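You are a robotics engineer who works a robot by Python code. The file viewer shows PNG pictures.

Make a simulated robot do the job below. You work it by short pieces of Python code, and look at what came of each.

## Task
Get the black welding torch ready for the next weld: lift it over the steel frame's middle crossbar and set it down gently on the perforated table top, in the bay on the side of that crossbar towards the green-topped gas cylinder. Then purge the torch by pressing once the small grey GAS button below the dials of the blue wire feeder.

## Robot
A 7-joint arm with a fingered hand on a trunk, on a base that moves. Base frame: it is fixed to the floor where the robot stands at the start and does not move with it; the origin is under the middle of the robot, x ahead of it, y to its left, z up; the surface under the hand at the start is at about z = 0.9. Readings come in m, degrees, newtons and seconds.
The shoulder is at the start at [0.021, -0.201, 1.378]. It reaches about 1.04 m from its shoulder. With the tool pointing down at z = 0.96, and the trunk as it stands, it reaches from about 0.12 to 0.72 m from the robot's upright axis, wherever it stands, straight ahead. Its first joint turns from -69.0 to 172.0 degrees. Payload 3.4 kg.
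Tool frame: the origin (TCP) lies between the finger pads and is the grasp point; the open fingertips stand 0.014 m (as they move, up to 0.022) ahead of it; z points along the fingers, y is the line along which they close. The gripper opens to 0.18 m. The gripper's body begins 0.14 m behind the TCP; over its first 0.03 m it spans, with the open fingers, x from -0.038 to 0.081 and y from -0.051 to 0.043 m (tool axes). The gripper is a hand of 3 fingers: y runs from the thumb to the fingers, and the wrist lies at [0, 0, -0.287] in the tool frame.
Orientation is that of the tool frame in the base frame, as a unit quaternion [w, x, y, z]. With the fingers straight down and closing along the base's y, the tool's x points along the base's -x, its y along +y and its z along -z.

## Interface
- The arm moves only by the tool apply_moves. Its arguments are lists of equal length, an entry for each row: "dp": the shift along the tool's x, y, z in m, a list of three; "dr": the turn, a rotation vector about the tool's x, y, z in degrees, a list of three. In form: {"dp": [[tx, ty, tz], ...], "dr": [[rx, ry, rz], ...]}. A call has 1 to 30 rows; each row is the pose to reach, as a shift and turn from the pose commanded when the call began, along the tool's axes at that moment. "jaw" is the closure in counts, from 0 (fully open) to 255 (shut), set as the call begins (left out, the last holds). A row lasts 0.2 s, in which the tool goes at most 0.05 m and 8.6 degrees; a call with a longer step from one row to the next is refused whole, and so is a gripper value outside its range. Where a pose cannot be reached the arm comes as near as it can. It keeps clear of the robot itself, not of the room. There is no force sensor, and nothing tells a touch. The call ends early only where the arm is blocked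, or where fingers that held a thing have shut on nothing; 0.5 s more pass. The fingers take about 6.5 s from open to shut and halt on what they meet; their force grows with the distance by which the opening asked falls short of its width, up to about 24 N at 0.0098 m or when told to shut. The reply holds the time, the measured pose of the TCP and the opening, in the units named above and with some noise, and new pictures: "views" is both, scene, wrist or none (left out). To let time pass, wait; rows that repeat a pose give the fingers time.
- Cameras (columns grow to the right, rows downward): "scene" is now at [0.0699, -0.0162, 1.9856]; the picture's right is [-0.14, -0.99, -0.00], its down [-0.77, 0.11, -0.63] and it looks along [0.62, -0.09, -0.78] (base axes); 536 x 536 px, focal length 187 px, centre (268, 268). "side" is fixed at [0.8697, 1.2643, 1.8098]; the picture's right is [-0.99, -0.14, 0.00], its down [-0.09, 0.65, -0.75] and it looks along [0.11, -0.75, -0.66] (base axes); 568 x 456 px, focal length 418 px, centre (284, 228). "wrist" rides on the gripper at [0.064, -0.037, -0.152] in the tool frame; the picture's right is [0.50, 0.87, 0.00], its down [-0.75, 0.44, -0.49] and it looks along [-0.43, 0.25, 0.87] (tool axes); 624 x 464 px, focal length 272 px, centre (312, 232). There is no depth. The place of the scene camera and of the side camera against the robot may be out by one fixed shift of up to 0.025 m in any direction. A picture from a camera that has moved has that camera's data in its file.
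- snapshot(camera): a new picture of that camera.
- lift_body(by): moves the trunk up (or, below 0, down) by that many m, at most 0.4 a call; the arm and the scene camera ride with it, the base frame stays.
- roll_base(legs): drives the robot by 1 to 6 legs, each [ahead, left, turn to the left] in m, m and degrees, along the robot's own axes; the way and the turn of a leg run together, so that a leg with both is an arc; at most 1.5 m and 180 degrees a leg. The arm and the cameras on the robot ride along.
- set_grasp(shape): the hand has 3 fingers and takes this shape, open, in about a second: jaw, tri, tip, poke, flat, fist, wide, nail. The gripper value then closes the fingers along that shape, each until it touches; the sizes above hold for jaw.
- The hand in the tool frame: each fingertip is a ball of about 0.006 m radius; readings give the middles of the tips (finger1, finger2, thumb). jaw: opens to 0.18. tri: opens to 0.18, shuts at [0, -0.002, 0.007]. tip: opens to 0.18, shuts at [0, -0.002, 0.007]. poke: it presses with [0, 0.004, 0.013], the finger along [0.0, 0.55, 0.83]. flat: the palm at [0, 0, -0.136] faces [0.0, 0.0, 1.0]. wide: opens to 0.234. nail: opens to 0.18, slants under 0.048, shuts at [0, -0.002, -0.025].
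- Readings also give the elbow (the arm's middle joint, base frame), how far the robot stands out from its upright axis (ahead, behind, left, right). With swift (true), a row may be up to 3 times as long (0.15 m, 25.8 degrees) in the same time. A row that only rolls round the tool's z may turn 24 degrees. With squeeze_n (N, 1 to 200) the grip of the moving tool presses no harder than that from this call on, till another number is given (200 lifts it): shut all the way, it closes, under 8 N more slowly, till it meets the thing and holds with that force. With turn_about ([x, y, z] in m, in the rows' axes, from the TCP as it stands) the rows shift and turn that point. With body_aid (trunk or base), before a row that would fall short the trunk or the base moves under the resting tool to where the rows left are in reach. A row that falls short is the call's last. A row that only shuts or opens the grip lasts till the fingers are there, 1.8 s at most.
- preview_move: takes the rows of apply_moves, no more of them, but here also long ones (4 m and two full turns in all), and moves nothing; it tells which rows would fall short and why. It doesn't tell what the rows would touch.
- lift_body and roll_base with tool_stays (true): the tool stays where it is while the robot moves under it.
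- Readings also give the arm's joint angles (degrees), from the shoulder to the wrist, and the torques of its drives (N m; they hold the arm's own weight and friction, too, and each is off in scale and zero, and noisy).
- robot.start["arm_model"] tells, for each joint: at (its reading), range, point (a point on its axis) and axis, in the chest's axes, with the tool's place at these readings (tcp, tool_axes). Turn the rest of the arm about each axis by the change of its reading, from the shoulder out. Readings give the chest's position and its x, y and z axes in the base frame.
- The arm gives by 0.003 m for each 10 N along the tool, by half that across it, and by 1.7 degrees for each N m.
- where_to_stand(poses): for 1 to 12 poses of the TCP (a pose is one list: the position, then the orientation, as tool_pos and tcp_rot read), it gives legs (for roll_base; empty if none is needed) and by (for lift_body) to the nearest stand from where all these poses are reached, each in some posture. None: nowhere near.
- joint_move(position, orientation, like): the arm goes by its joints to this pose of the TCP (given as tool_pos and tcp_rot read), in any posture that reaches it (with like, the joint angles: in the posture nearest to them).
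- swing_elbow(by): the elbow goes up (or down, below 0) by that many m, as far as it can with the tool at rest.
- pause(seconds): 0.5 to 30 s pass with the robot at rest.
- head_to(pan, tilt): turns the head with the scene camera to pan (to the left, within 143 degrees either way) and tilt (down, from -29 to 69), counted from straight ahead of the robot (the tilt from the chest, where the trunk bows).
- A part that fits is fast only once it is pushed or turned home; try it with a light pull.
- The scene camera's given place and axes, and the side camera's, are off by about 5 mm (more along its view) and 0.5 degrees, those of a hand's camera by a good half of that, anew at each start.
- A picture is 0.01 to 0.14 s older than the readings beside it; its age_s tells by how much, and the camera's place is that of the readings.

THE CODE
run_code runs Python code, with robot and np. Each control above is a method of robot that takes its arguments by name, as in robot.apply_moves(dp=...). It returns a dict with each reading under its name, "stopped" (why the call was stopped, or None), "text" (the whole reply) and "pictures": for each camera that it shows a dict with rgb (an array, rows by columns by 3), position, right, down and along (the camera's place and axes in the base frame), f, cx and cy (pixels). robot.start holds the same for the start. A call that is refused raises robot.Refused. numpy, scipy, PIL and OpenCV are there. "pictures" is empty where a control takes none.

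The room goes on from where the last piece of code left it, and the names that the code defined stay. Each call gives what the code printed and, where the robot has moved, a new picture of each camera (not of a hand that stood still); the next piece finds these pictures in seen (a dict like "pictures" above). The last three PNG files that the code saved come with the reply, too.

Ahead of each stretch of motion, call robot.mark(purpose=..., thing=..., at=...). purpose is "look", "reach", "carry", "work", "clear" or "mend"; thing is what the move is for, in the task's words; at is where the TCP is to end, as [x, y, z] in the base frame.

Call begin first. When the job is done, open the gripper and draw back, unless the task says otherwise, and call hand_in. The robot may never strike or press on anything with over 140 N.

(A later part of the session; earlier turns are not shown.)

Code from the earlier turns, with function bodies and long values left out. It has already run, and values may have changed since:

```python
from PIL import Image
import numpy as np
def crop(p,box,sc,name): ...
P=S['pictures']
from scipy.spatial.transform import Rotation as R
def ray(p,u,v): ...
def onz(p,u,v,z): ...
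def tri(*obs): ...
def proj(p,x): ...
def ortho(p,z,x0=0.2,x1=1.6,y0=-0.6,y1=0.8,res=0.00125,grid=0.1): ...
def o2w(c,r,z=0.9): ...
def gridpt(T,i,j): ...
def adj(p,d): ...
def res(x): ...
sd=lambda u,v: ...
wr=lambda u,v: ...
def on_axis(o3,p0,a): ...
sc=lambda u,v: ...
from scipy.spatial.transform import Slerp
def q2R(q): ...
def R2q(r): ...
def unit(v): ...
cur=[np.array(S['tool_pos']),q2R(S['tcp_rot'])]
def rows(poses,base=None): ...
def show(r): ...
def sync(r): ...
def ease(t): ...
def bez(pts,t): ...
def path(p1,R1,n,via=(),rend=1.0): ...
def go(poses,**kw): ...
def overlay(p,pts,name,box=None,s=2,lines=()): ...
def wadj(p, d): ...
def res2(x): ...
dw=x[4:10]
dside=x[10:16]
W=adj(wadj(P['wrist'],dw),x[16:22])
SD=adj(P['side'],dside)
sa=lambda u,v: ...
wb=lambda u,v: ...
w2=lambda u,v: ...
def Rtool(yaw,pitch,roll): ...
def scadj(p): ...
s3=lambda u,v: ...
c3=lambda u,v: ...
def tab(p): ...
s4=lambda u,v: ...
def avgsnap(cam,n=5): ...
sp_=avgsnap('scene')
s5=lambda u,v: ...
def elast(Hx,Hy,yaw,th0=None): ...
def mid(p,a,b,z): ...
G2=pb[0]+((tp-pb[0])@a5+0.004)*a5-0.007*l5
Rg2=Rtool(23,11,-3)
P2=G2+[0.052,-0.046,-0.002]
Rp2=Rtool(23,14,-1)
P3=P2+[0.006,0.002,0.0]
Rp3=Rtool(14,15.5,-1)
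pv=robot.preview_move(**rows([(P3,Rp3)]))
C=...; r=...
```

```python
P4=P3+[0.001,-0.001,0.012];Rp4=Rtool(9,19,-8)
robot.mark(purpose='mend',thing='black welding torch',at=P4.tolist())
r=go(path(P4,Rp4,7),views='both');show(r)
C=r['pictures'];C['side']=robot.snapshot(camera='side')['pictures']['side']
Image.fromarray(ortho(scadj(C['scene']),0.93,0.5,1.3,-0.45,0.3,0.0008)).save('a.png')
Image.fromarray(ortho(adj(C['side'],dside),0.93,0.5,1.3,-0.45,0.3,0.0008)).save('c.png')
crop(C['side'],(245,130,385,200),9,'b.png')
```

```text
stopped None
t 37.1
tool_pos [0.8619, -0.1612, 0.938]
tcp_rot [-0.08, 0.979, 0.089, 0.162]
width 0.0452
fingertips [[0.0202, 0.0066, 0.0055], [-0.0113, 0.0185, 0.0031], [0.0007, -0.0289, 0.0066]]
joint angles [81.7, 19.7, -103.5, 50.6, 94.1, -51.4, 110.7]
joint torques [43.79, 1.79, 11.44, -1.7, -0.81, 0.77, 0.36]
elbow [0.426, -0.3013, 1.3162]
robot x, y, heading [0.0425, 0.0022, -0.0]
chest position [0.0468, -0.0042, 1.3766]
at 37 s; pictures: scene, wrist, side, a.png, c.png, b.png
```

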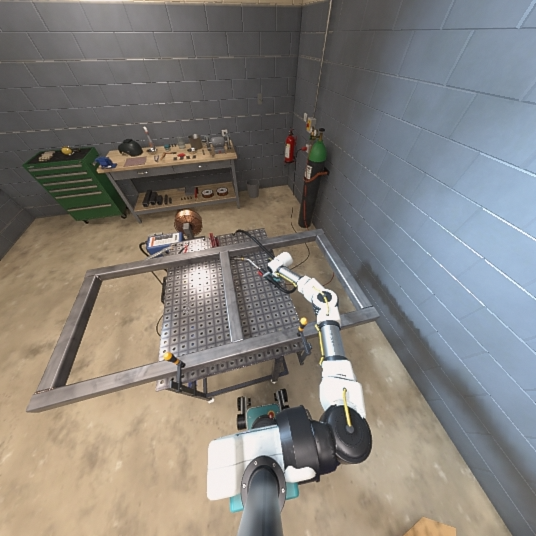

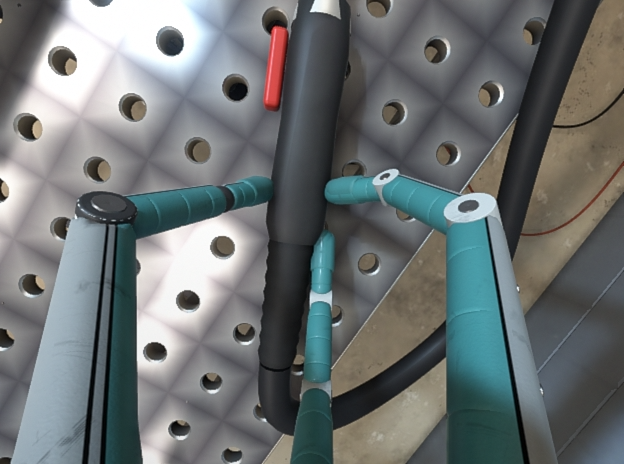

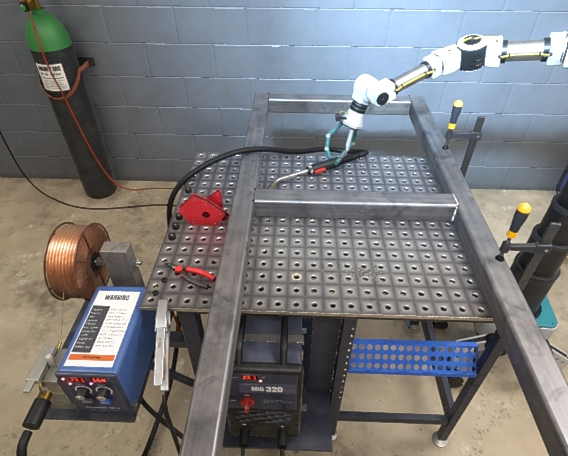

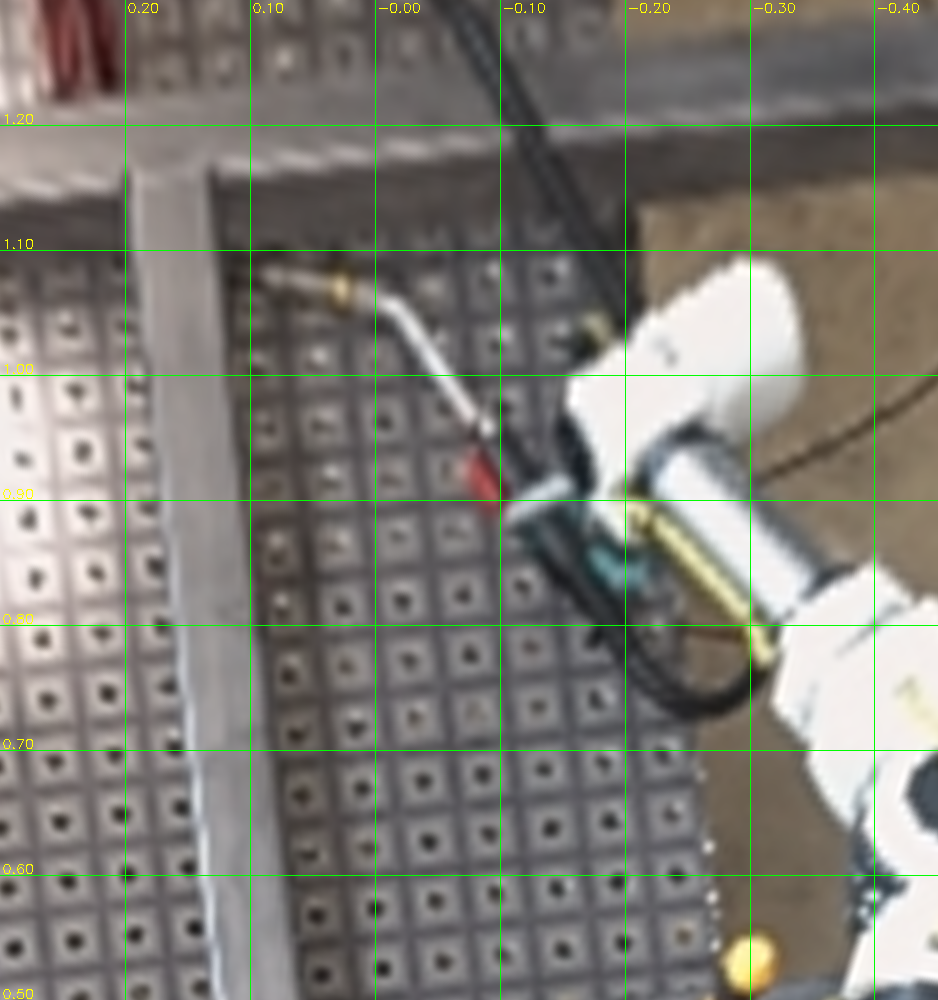

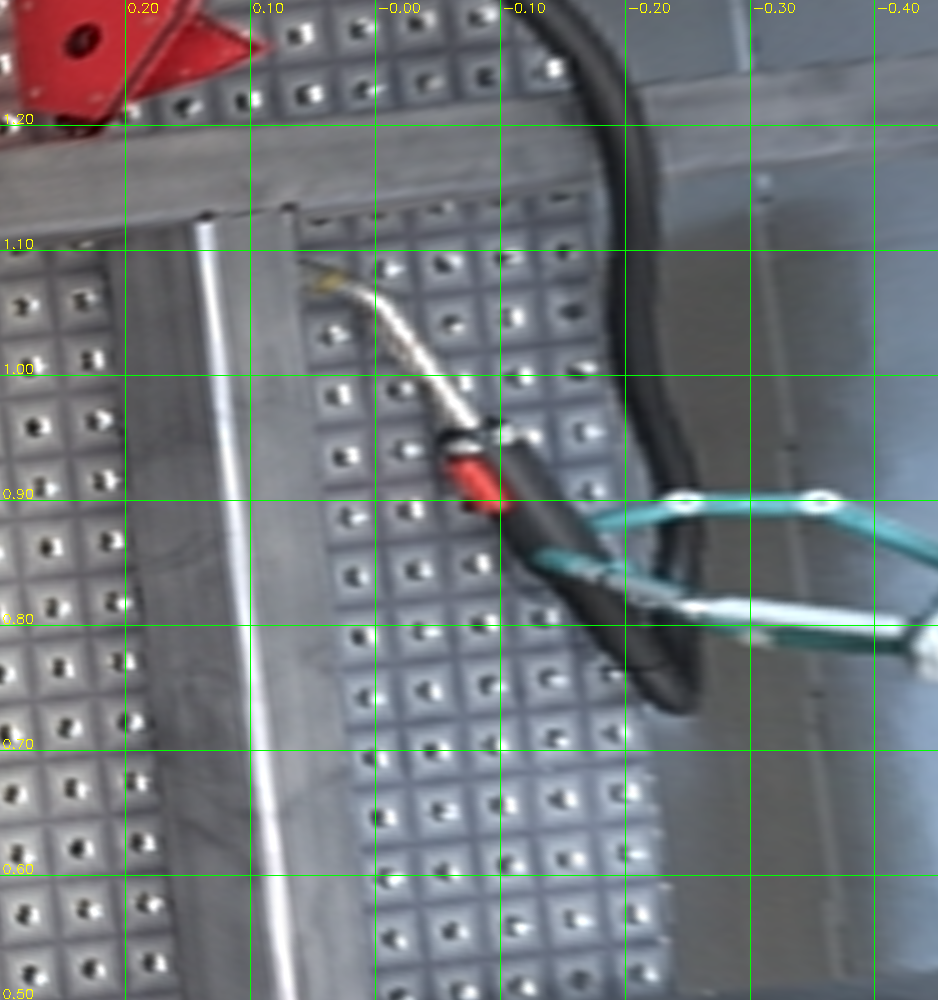

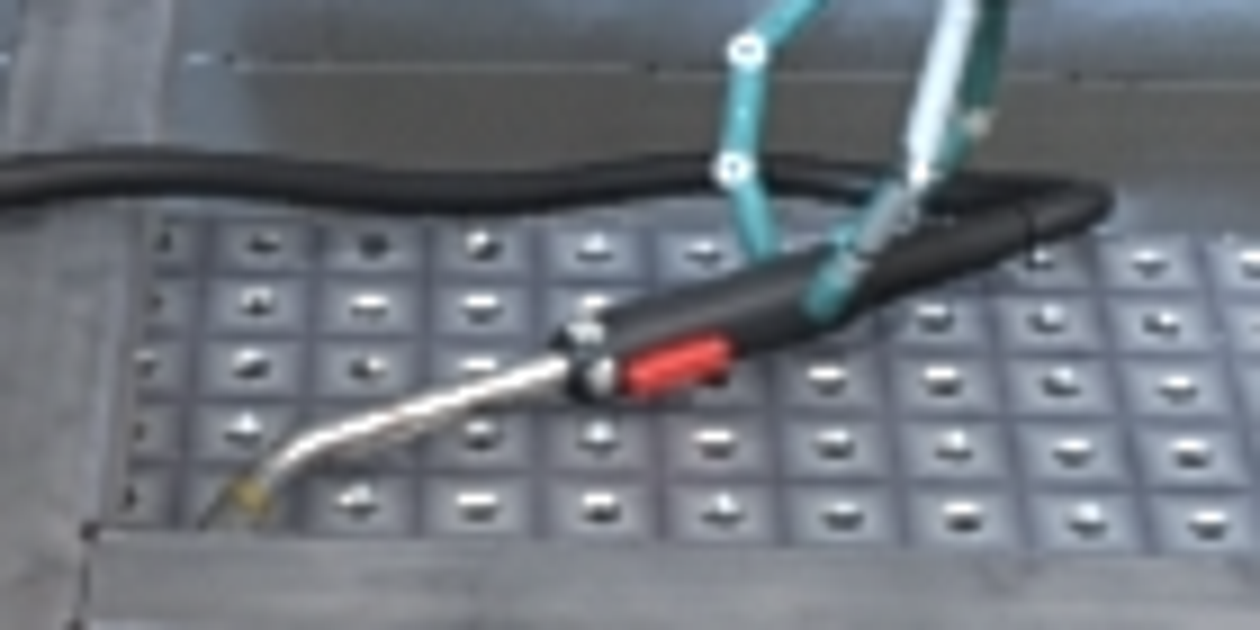

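```python
P5=np.array([P4[0],P4[1]-0.007,0.924]);Rp5=Rtool(7.5,18,-5)
robot.mark(purpose='carry',thing='black welding torch',at=P5.tolist())
r=go(path(P5,Rp5,6),views='both');show(r)
C=r['pictures'];C['side']=robot.snapshot(camera='side')['pictures']['side']
Image.fromarray(ortho(scadj(C['scene']),0.92,0.5,1.3,-0.45,0.3,0.0008)).save('a.png')
robot.mark(purpose='clear',thing='black welding torch',at=(P5+[0,0,0.004]).tolist())
P6=P5+[0,0.001,0.005];Rp6=Rtool(20,15,-3)
r=go([(P5,Rp5)]+path(P6,Rp6,6),jaw=150,views='both');show(r)
D=r['pictures'];D['side']=robot.snapshot(camera='side')['pictures']['side']
Image.fromarray(ortho(scadj(D['scene']),0.92,0.5,1.3,-0.45,0.3,0.0008)).save('b.png')
Image.fromarray(np.vstack([np.array(Image.fromarray(X['side']['rgb']).crop((245,130,385,200)).resize((1120,560),Image.BICUBIC)) for X in(C,D)])).save('c.png')
```

```text
stopped None
t 38.8
tool_pos [0.8606, -0.1661, 0.9306]
tcp_rot [-0.057, 0.982, 0.075, 0.161]
width 0.0449
fingertips [[0.0208, 0.0065, 0.0036], [-0.0098, 0.017, 0.0047], [-0.0002, -0.0299, 0.0058]]
joint angles [81.4, 18.4, -104.8, 49.3, 92.0, -51.7, 113.8]
joint torques [31.95, 3.98, 5.6, -4.9, -0.65, -0.45, 0.31]
elbow [0.4311, -0.2924, 1.3122]
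robot x, y, heading [0.0424, 0.0022, -0.0]
chest position [0.0442, -0.003, 1.3769]
stopped None
t 42.2
tool_pos [0.8618, -0.1667, 0.9283]
tcp_rot [-0.049, 0.976, 0.174, 0.124]
width 0.058
fingertips [[0.0281, 0.0158, 0.0065], [-0.0329, 0.0192, 0.0072], [0.0007, -0.0337, 0.0069]]
joint angles [79.3, 9.0, -99.0, 28.8, 97.4, -60.4, 88.7]
joint torques [39.65, 1.41, 5.03, -0.39, -0.47, 0.21, -0.01]
elbow [0.4379, -0.2275, 1.3035]
robot x, y, heading [0.0425, 0.0022, -0.0]
chest position [0.0453, -0.0033, 1.3764]
at 42 s; pictures: scene, wrist, side, a.png, b.png, c.png
```

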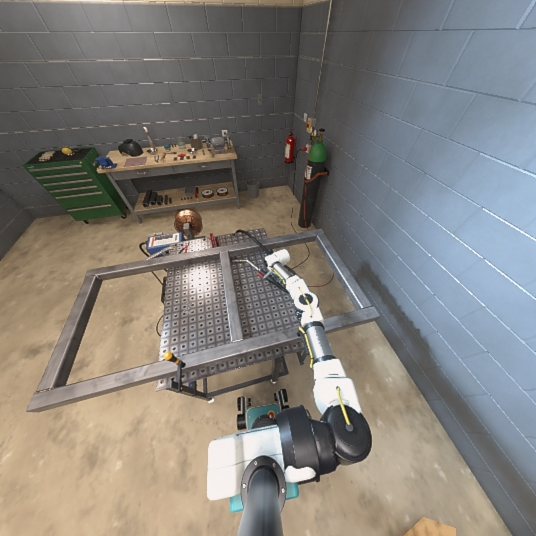

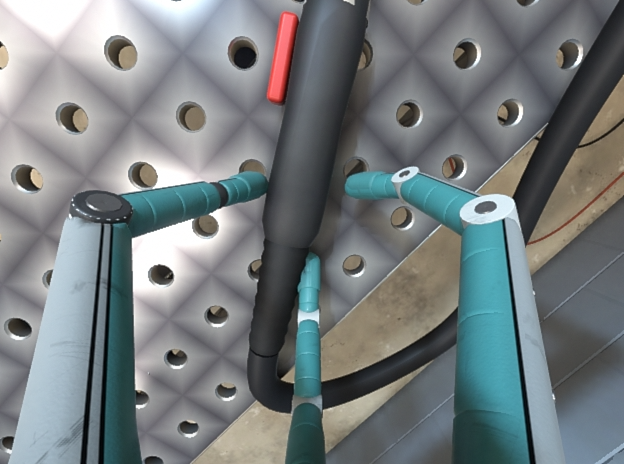

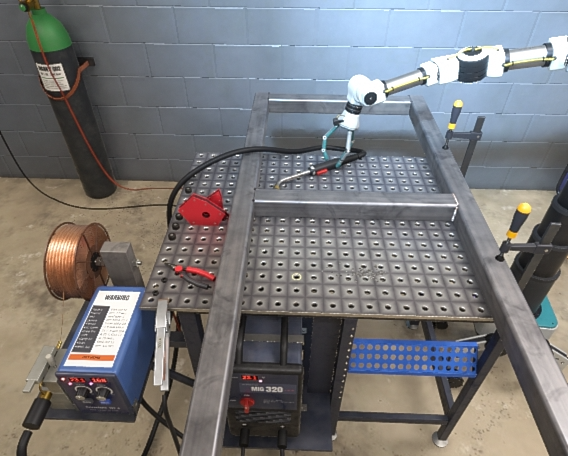

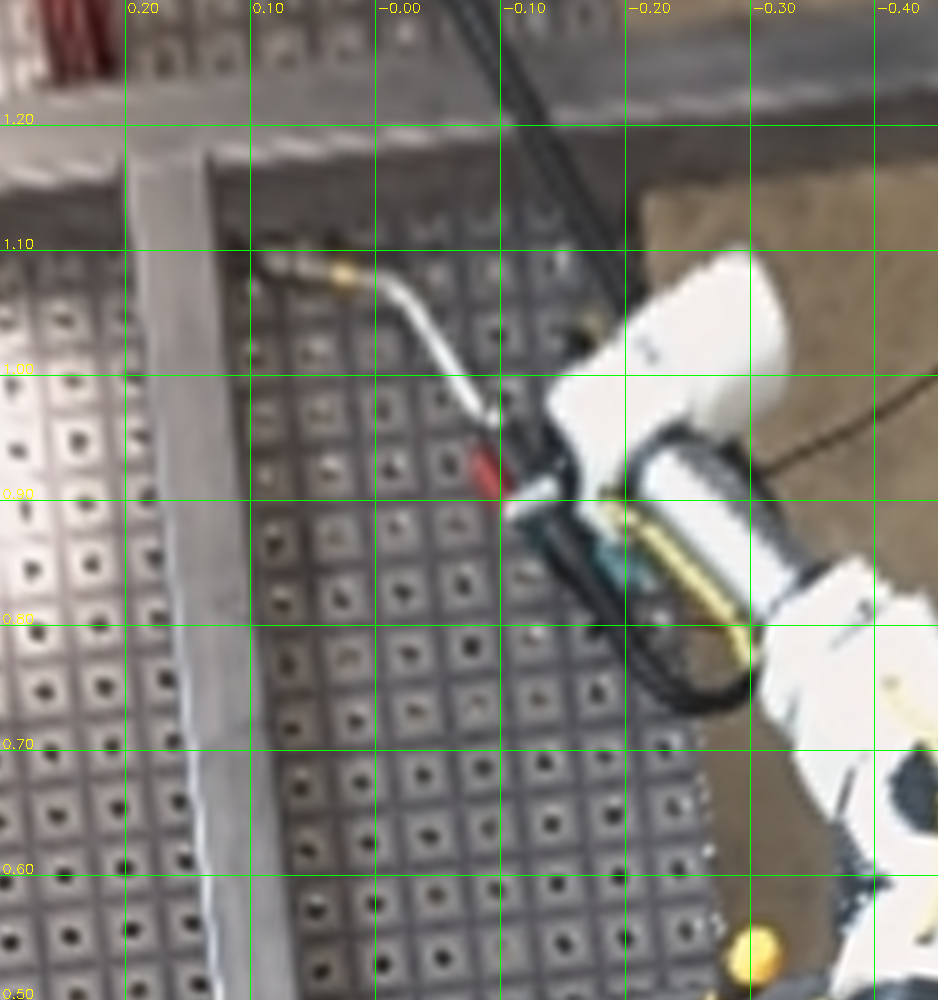

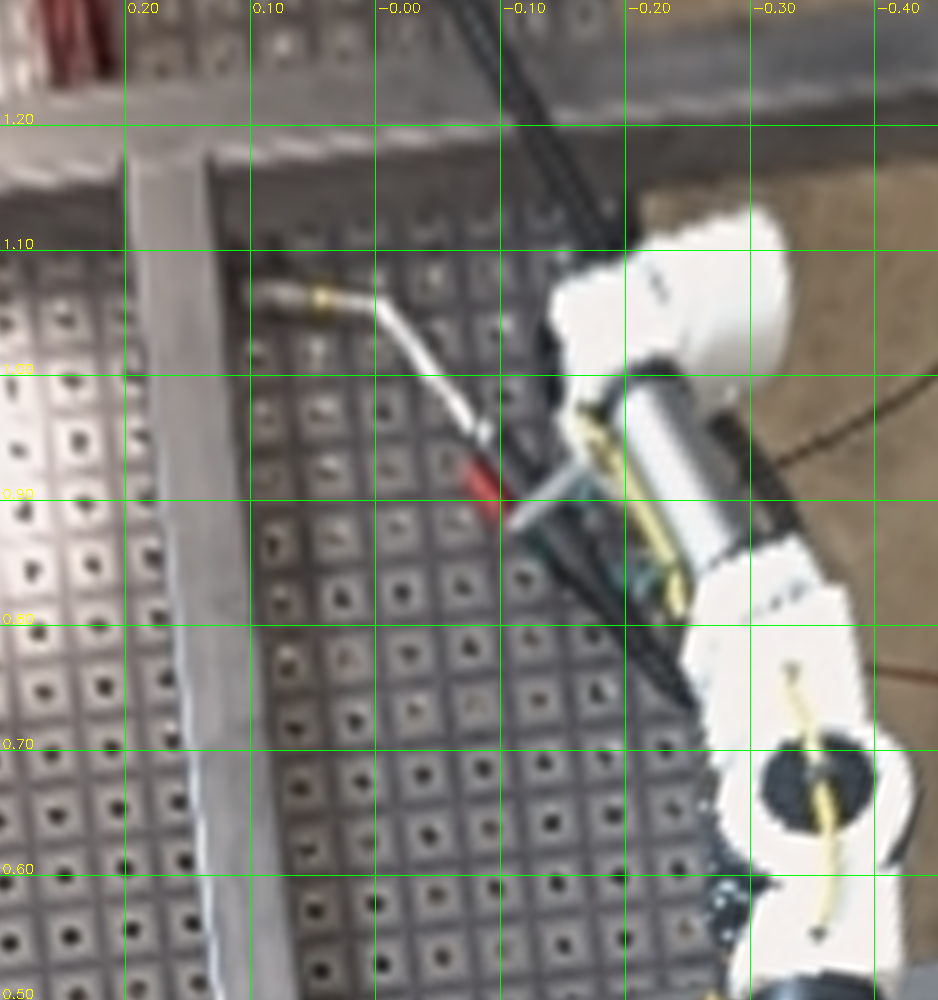

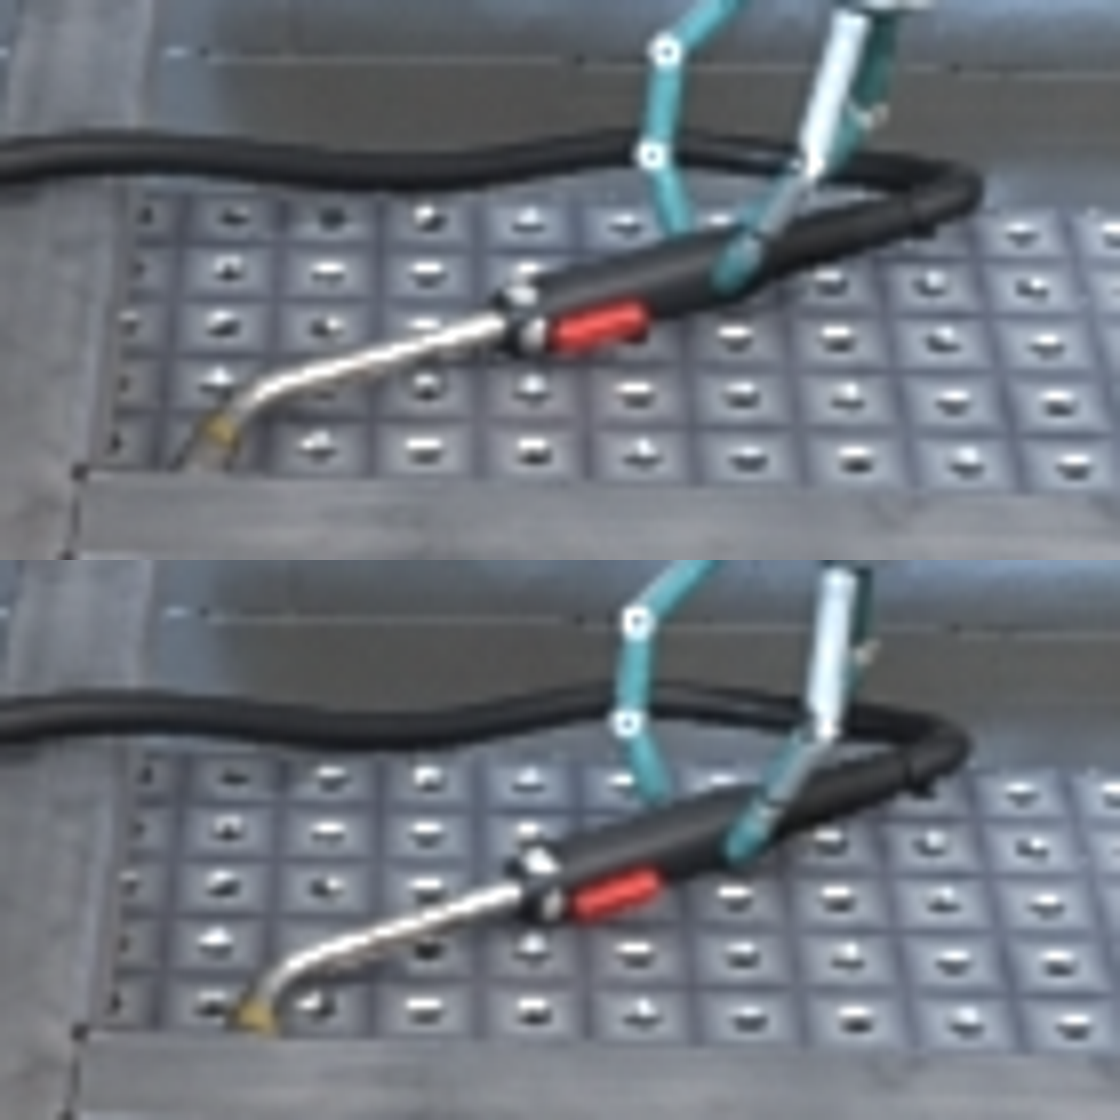

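```python
sp2=avgsnap('scene',4);sd2=avgsnap('side',2);rr=robot.snapshot(camera='wrist');w5=rr['pictures']['wrist'];print(rr['text'])
def z(p,box,sz,g=0.8):
    im=np.array(Image.fromarray(p['rgb']).crop(box).resize(sz,Image.BICUBIC)).astype(float);return np.clip(255*(im/200)**g,0,255).astype(np.uint8)
Image.fromarray(np.vstack([z(sp_,(215,245,275,275),(1200,600)),z(sp2,(215,245,275,275),(1200,600))])).save('a.png')
crop(w5,(160,0,460,420),3,'b.png')
crop(sd2,(245,130,385,200),9,'c.png')
```

```text
taken
at 42 s; pictures: a.png, b.png, c.png
```

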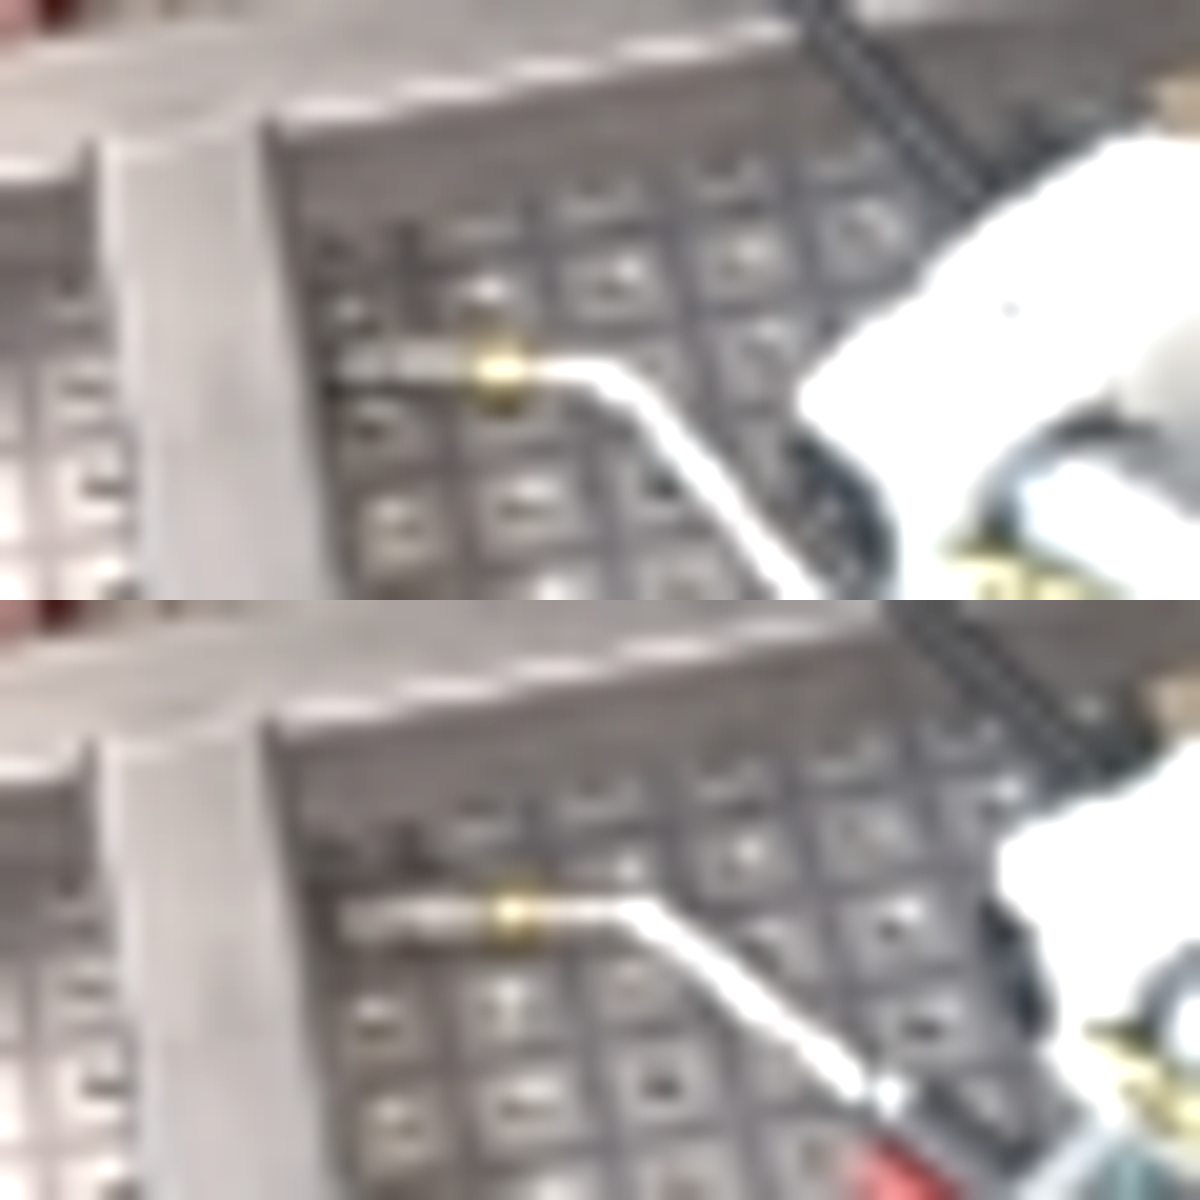

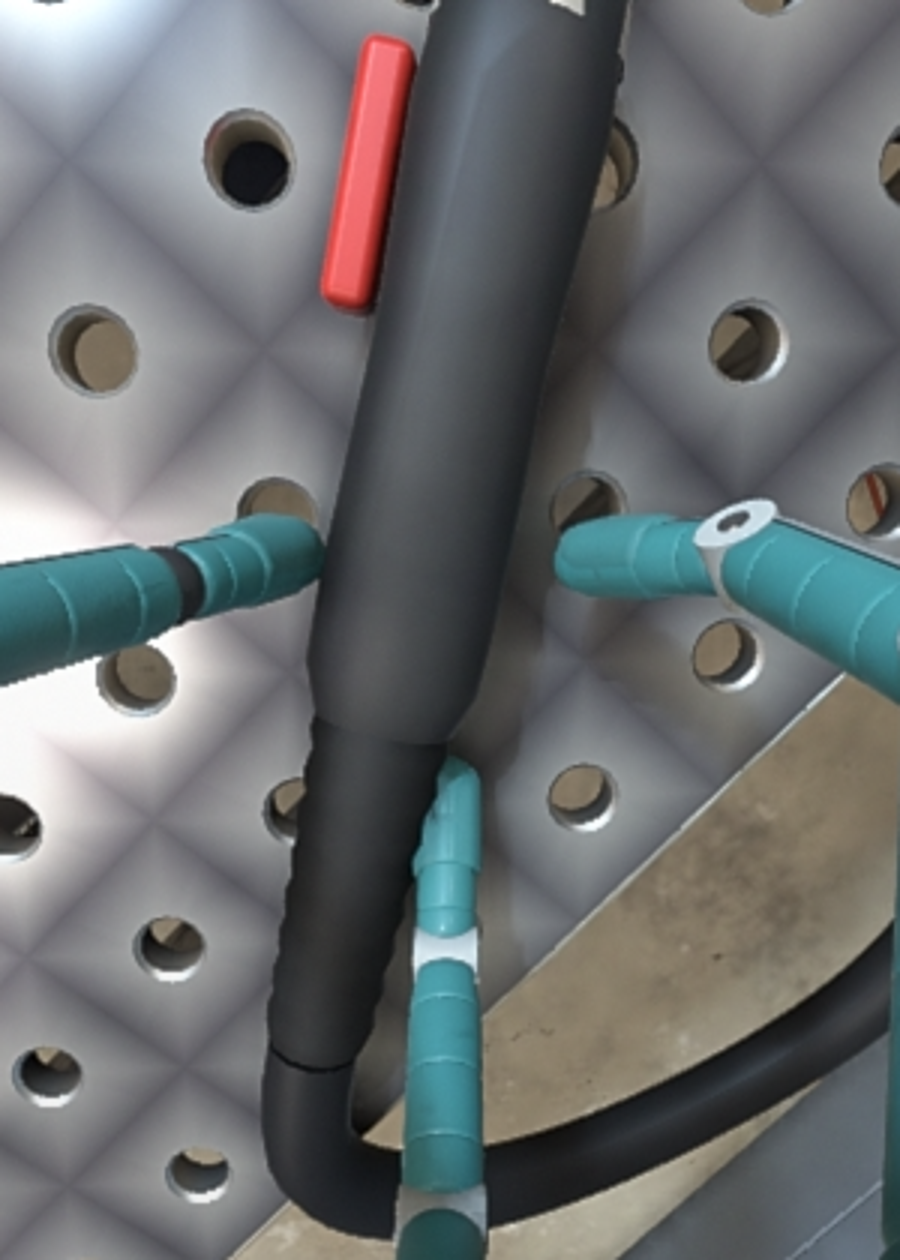

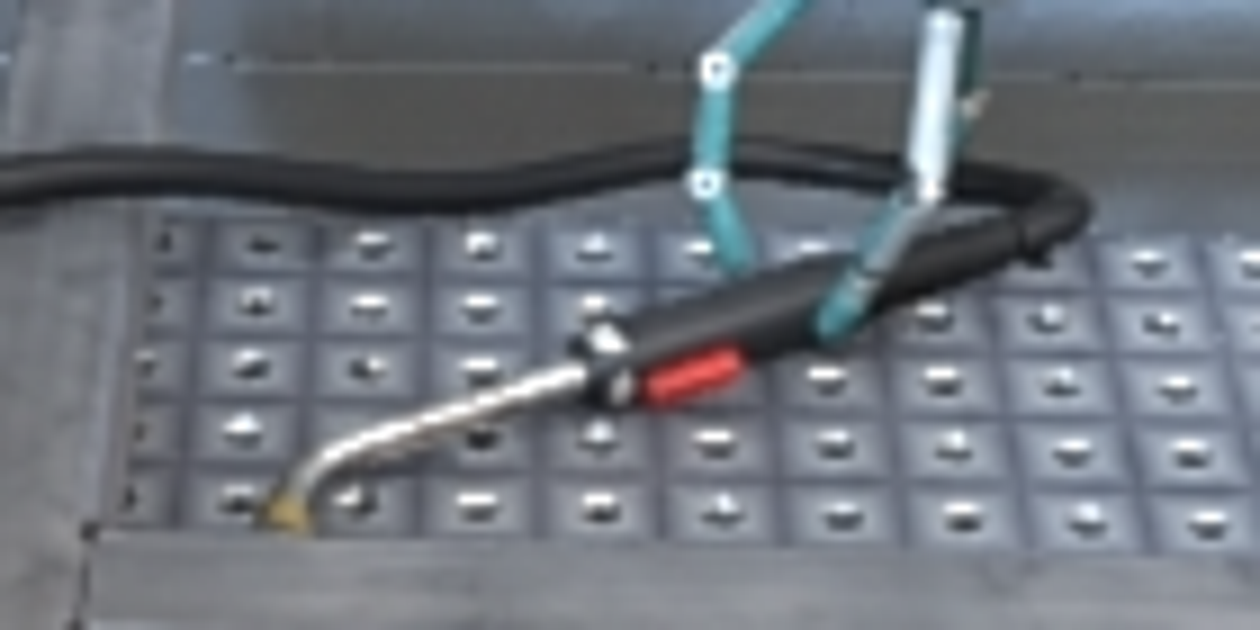

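```python
robot.mark(purpose='clear',thing='black welding torch',at=P6.tolist())
r=go([(P6,Rp6)],jaw=115,views='both');show(r)
E=r['pictures'];E['side']=robot.snapshot(camera='side')['pictures']['side']
Image.fromarray(np.vstack([np.array(Image.fromarray(X['side']['rgb']).crop((245,130,385,200)).resize((1120,560),Image.BICUBIC)) for X in(D,E)])).save('c.png')
crop(E['wrist'],(160,0,460,420),3,'b.png')
```

```text
stopped None
t 44.0
tool_pos [0.8597, -0.1671, 0.9298]
tcp_rot [-0.049, 0.976, 0.174, 0.123]
width 0.098
fingertips [[0.0478, 0.0272, 0.007], [-0.0477, 0.0281, 0.007], [-0.0005, -0.0565, 0.0077]]
joint angles [79.7, 10.9, -99.9, 32.9, 96.9, -59.9, 91.1]
joint torques [39.46, 0.41, 6.11, -0.06, -0.32, 0.35, -0.01]
elbow [0.4374, -0.242, 1.302]
robot x, y, heading [0.0424, 0.0022, -0.0]
chest position [0.0458, -0.0045, 1.3764]
at 44 s; pictures: scene, wrist, side, c.png, b.png
```

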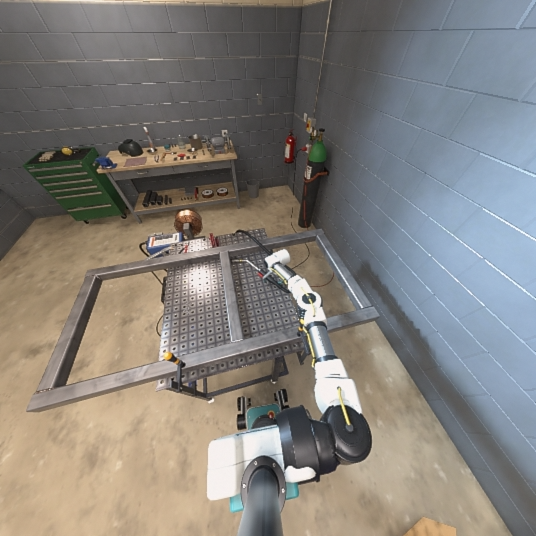

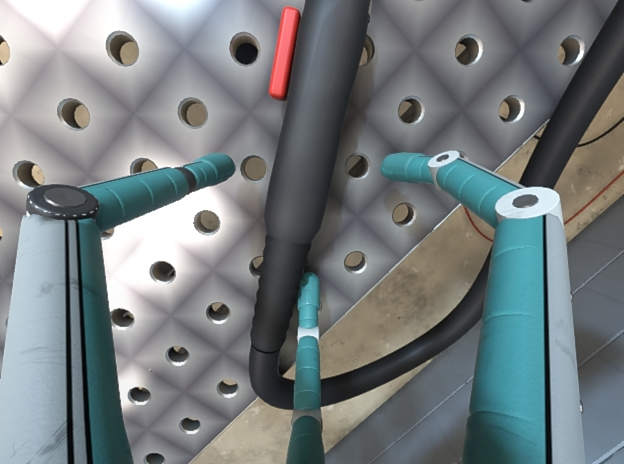

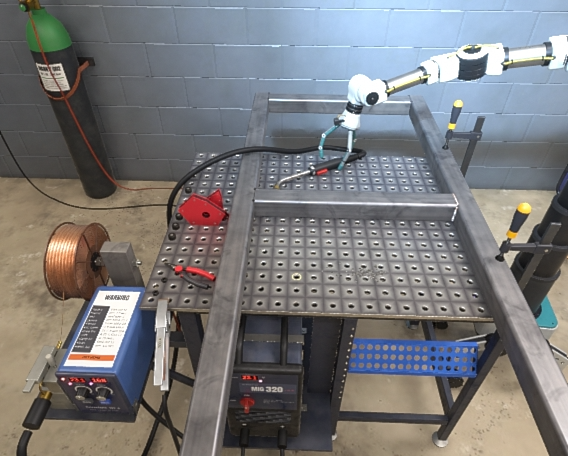

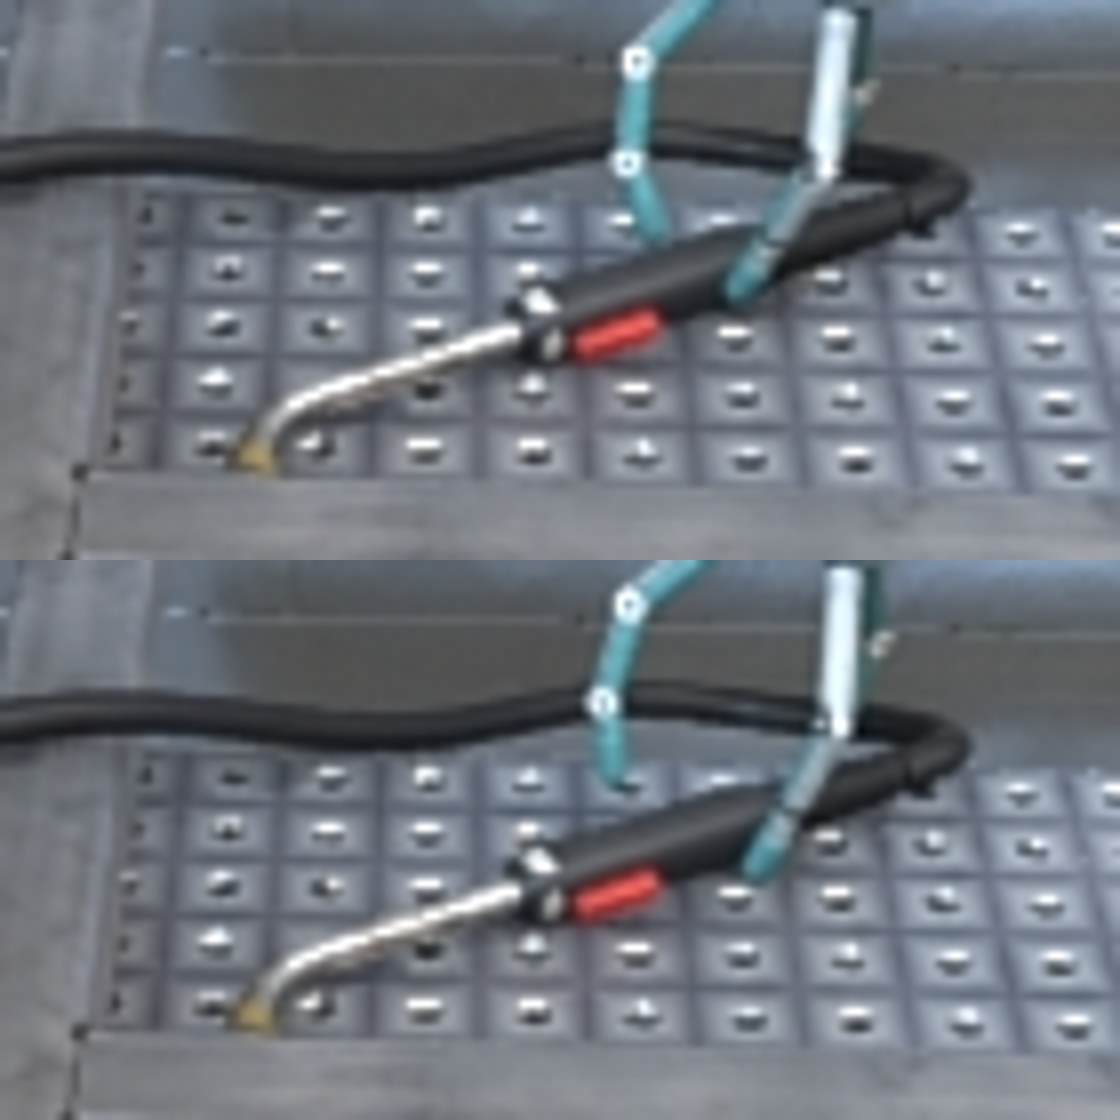

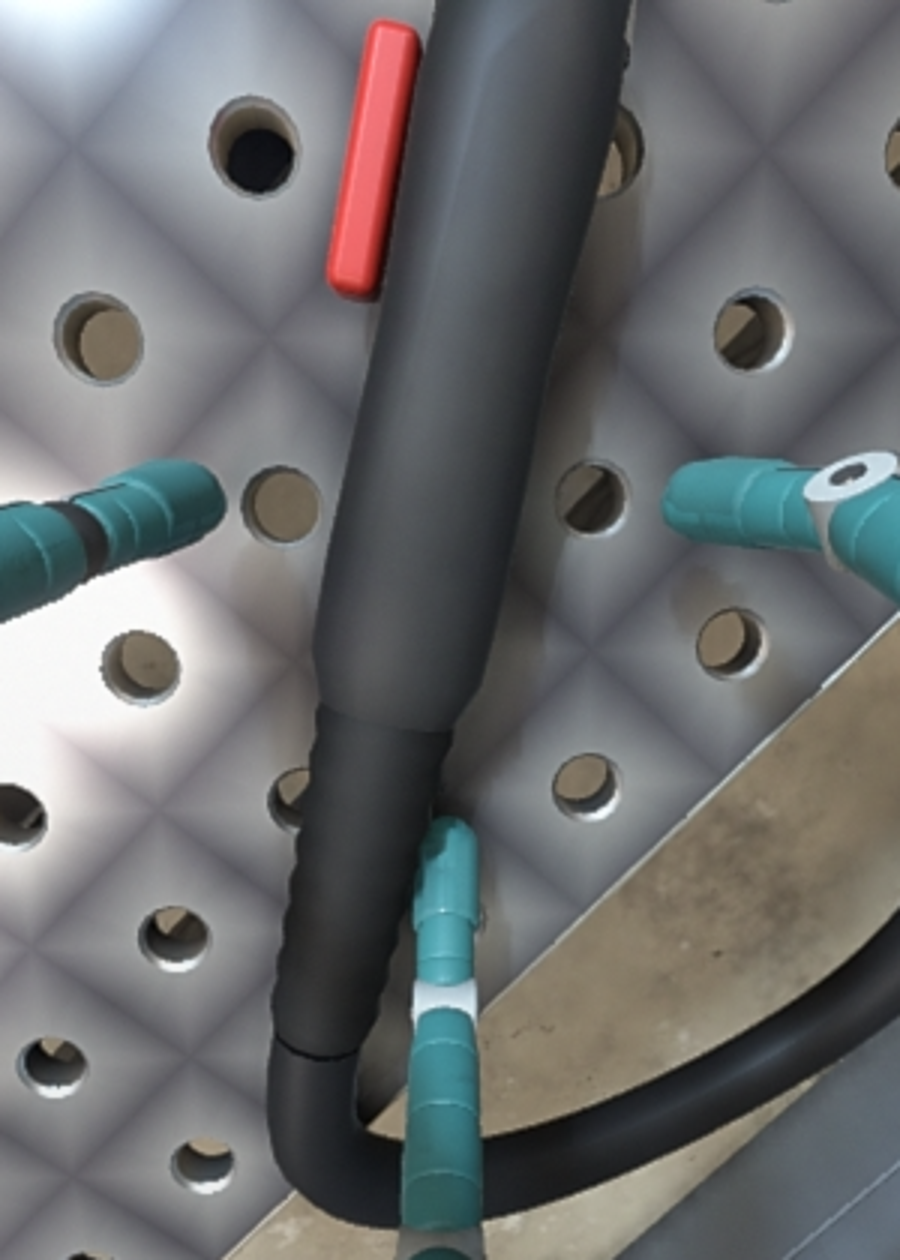

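```python
def wcam(p,Rr):
    return dict(position=p+Rr.apply([0.064,-0.037,-0.152]),right=Rr.apply(unit([0.5,0.866,0])),down=Rr.apply(unit([-0.754,0.435,-0.492])),along=Rr.apply(unit([-0.426,0.246,0.87])),f=271.7,cx=312,cy=232)
nz=np.array([1.07,0.11,0.92])
for p,o in [((0.85,-0.12,1.10),(45,30,25)),((0.85,-0.12,1.10),(55,20,30)),((0.85,-0.12,1.10),(65,20,35)),((0.83,-0.12,1.12),(70,15,35))]:
    c=wcam(np.array(p),Rtool(*o));print(p,o,proj(c,nz),np.linalg.norm(nz-c['position']))
f5=lambda u,v:(SD,u/5,200+v/5)
SC=scadj(P['scene']);sc=lambda u,v:(SC,130+u/5,190+v/5);wr=lambda u,v:(W,20+u/3,60+v/3)
print('label back far',tri(f5(492,455),sc(249,201),wr(741,1100)) )
print('label front near',tri(f5(562,837),sc(103,266)))
print('label front far',tri(f5(318,829),sc(108,221)))
for zz in(0.86,0.88,0.9):
    print(zz,[onz(*f5(*uv),zz) for uv in[(492,455),(704,459),(562,837),(318,829),(280,865),(578,872)]])
Vw=np.array([0.84,-0.12,1.11]);Rv=Rtool(62,22,30)
TR=np.array([0.66,-0.15,1.27]);RT=Rtool(90,0,70)
print(robot.preview_move(**rows([(P6+[-0.01,0,0.05],Rp6),(Vw,Rv),(TR,RT)]))['text'])
```

```text
(0.85, -0.12, 1.1) (45, 30, 25) [286.7347 -83.8191] 0.46267315444416096
(0.85, -0.12, 1.1) (55, 20, 30) [ 345.0796 -122.6745] 0.45317057063409344
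(0.85, -0.12, 1.1) (65, 20, 35) [355.3869 -81.2999] 0.4627566862827752
(0.83, -0.12, 1.12) (70, 15, 35) [385.5071 -63.5915] 0.4890667790542219
label back far (array([1.4855, 0.5691, 0.8943]), [0.0051, 0.0058, 0.0071])
label front near (array([1.349 , 0.7821, 0.8909]), [0.0001, 0.0001])
label front far (array([1.4629, 0.7979, 0.8951]), [0.0017, 0.0017])
0.86 [array([1.5144, 0.5389, 0.86  ]), array([1.3902, 0.5242, 0.86  ]), array([1.365 , 0.7663, 0.86  ]), array([1.4875, 0.7792, 0.86  ]), array([1.4957, 0.8001, 0.86  ]), array([1.3488, 0.7831, 0.86  ])]
0.88 [array([1.5008, 0.5539, 0.88  ]), array([1.3793, 0.5395, 0.88  ]), array([1.3546, 0.7766, 0.88  ]), array([1.4745, 0.7892, 0.88  ]), array([1.4825, 0.8097, 0.88  ]), array([1.3388, 0.793 , 0.88  ])]
0.9 [array([1.4873, 0.569 , 0.9   ]), array([1.3684, 0.5549, 0.9   ]), array([1.3442, 0.7868, 0.9   ]), array([1.4616, 0.7992, 0.9   ]), array([1.4694, 0.8192, 0.9   ]), array([1.3287, 0.8029, 0.9   ])]
every row is in reach
fingertips at the last pose, as now bent (base frame): [[0.674, -0.1, 1.294], [0.674, -0.196, 1.294], [0.645, -0.148, 1.215]]
at 44 s; pictures: scene, wrist, side
```

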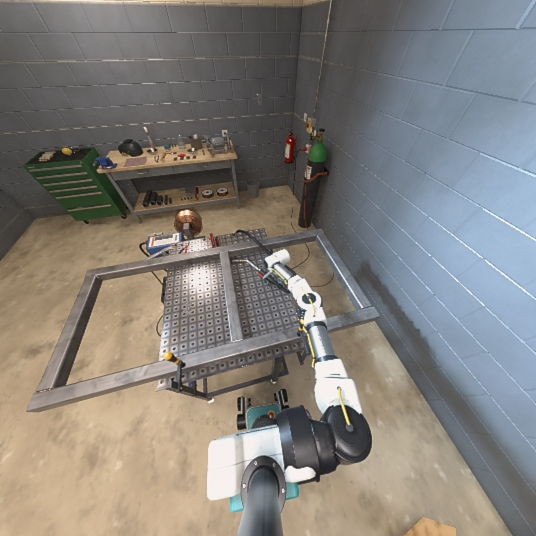

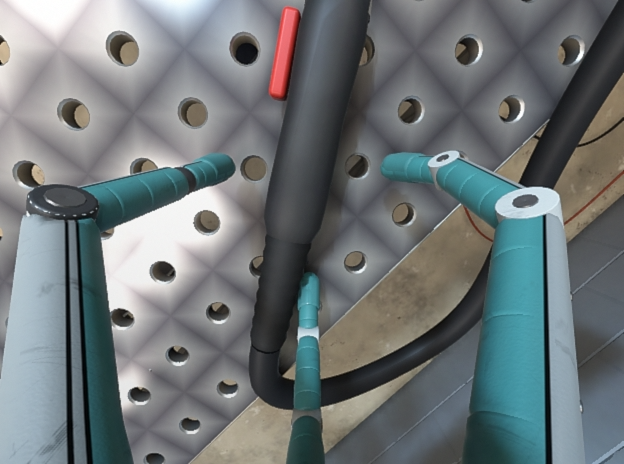

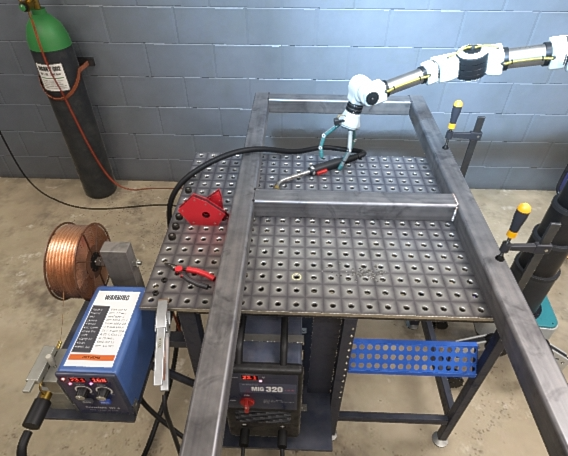

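```python
best=None
for p,o in [((0.86,-0.06,1.17),(65,25,42)),((0.87,-0.04,1.17),(65,28,42)),((0.88,-0.02,1.17),(65,30,42)),((0.88,0.0,1.18),(65,32,42))]:
    c=wcam(np.array(p),Rtool(*o));uv=proj(c,nz);print(p,o,uv,np.linalg.norm(nz-c['position']))
    if best is None and uv[1]>35: best=(np.array(p),Rtool(*o))
if best:
    Vw,Rv=best
    n=14;sl=Slerp([0,1],R.concatenate([cur[1],Rv]))
    ps=[(bez([cur[0],cur[0]+[-0.008,-0.004,0.12],Vw],ease(k/n)),sl(ease(max(0,(k-2)/(n-2))))) for k in range(1,n+1)]
    pv=robot.preview_move(**rows(ps));print(pv['text'])
    if 'every row' in pv['text']:
        robot.mark(purpose='clear',thing='black welding torch',at=Vw.tolist())
        r=go(ps,views='both');show(r)
        F=r['pictures'];F['side']=robot.snapshot(camera='side')['pictures']['side']
        Image.fromarray(ortho(wadj(F['wrist'],dw),0.918,0.9,1.2,-0.1,0.25,0.0003,grid=0.05)).save('a.png')
        Image.fromarray(ortho(scadj(F['scene']),0.92,0.5,1.3,-0.45,0.3,0.0008)).save('b.png')
        crop(F['side'],(245,130,385,200),9,'c.png')
```

```text
(0.86, -0.06, 1.17) (65, 25, 42) [269.8779   1.2949] 0.4879655492579065
(0.87, -0.04, 1.17) (65, 28, 42) [259.8775  31.328 ] 0.48096751441696595
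(0.88, -0.02, 1.17) (65, 30, 42) [253.5457  55.7358] 0.4733642440654163
(0.88, 0.0, 1.18) (65, 32, 42) [249.404   80.0188] 0.48028267587172113
every row is in reach
fingertips at the last pose, as now bent (base frame): [[0.916, 0.003, 1.207], [0.881, -0.072, 1.159], [0.854, 0.017, 1.134]]
stopped None
t 48.1
tool_pos [0.8788, -0.0184, 1.1712]
tcp_rot [0.16, 0.81, 0.407, 0.39]
width 0.098
fingertips [[0.0478, 0.0272, 0.007], [-0.0477, 0.0281, 0.007], [-0.0005, -0.0565, 0.0077]]
joint angles [100.7, 20.6, -116.3, 87.1, 46.2, -52.0, 128.4]
joint torques [34.48, 0.38, 12.79, -2.82, -0.37, 0.26, -0.04]
elbow [0.4267, -0.3076, 1.4302]
robot x, y, heading [0.0424, 0.0022, -0.0]
chest position [0.0444, -0.0035, 1.3773]
at 48 s; pictures: scene, wrist, side, a.png, b.png, c.png
```

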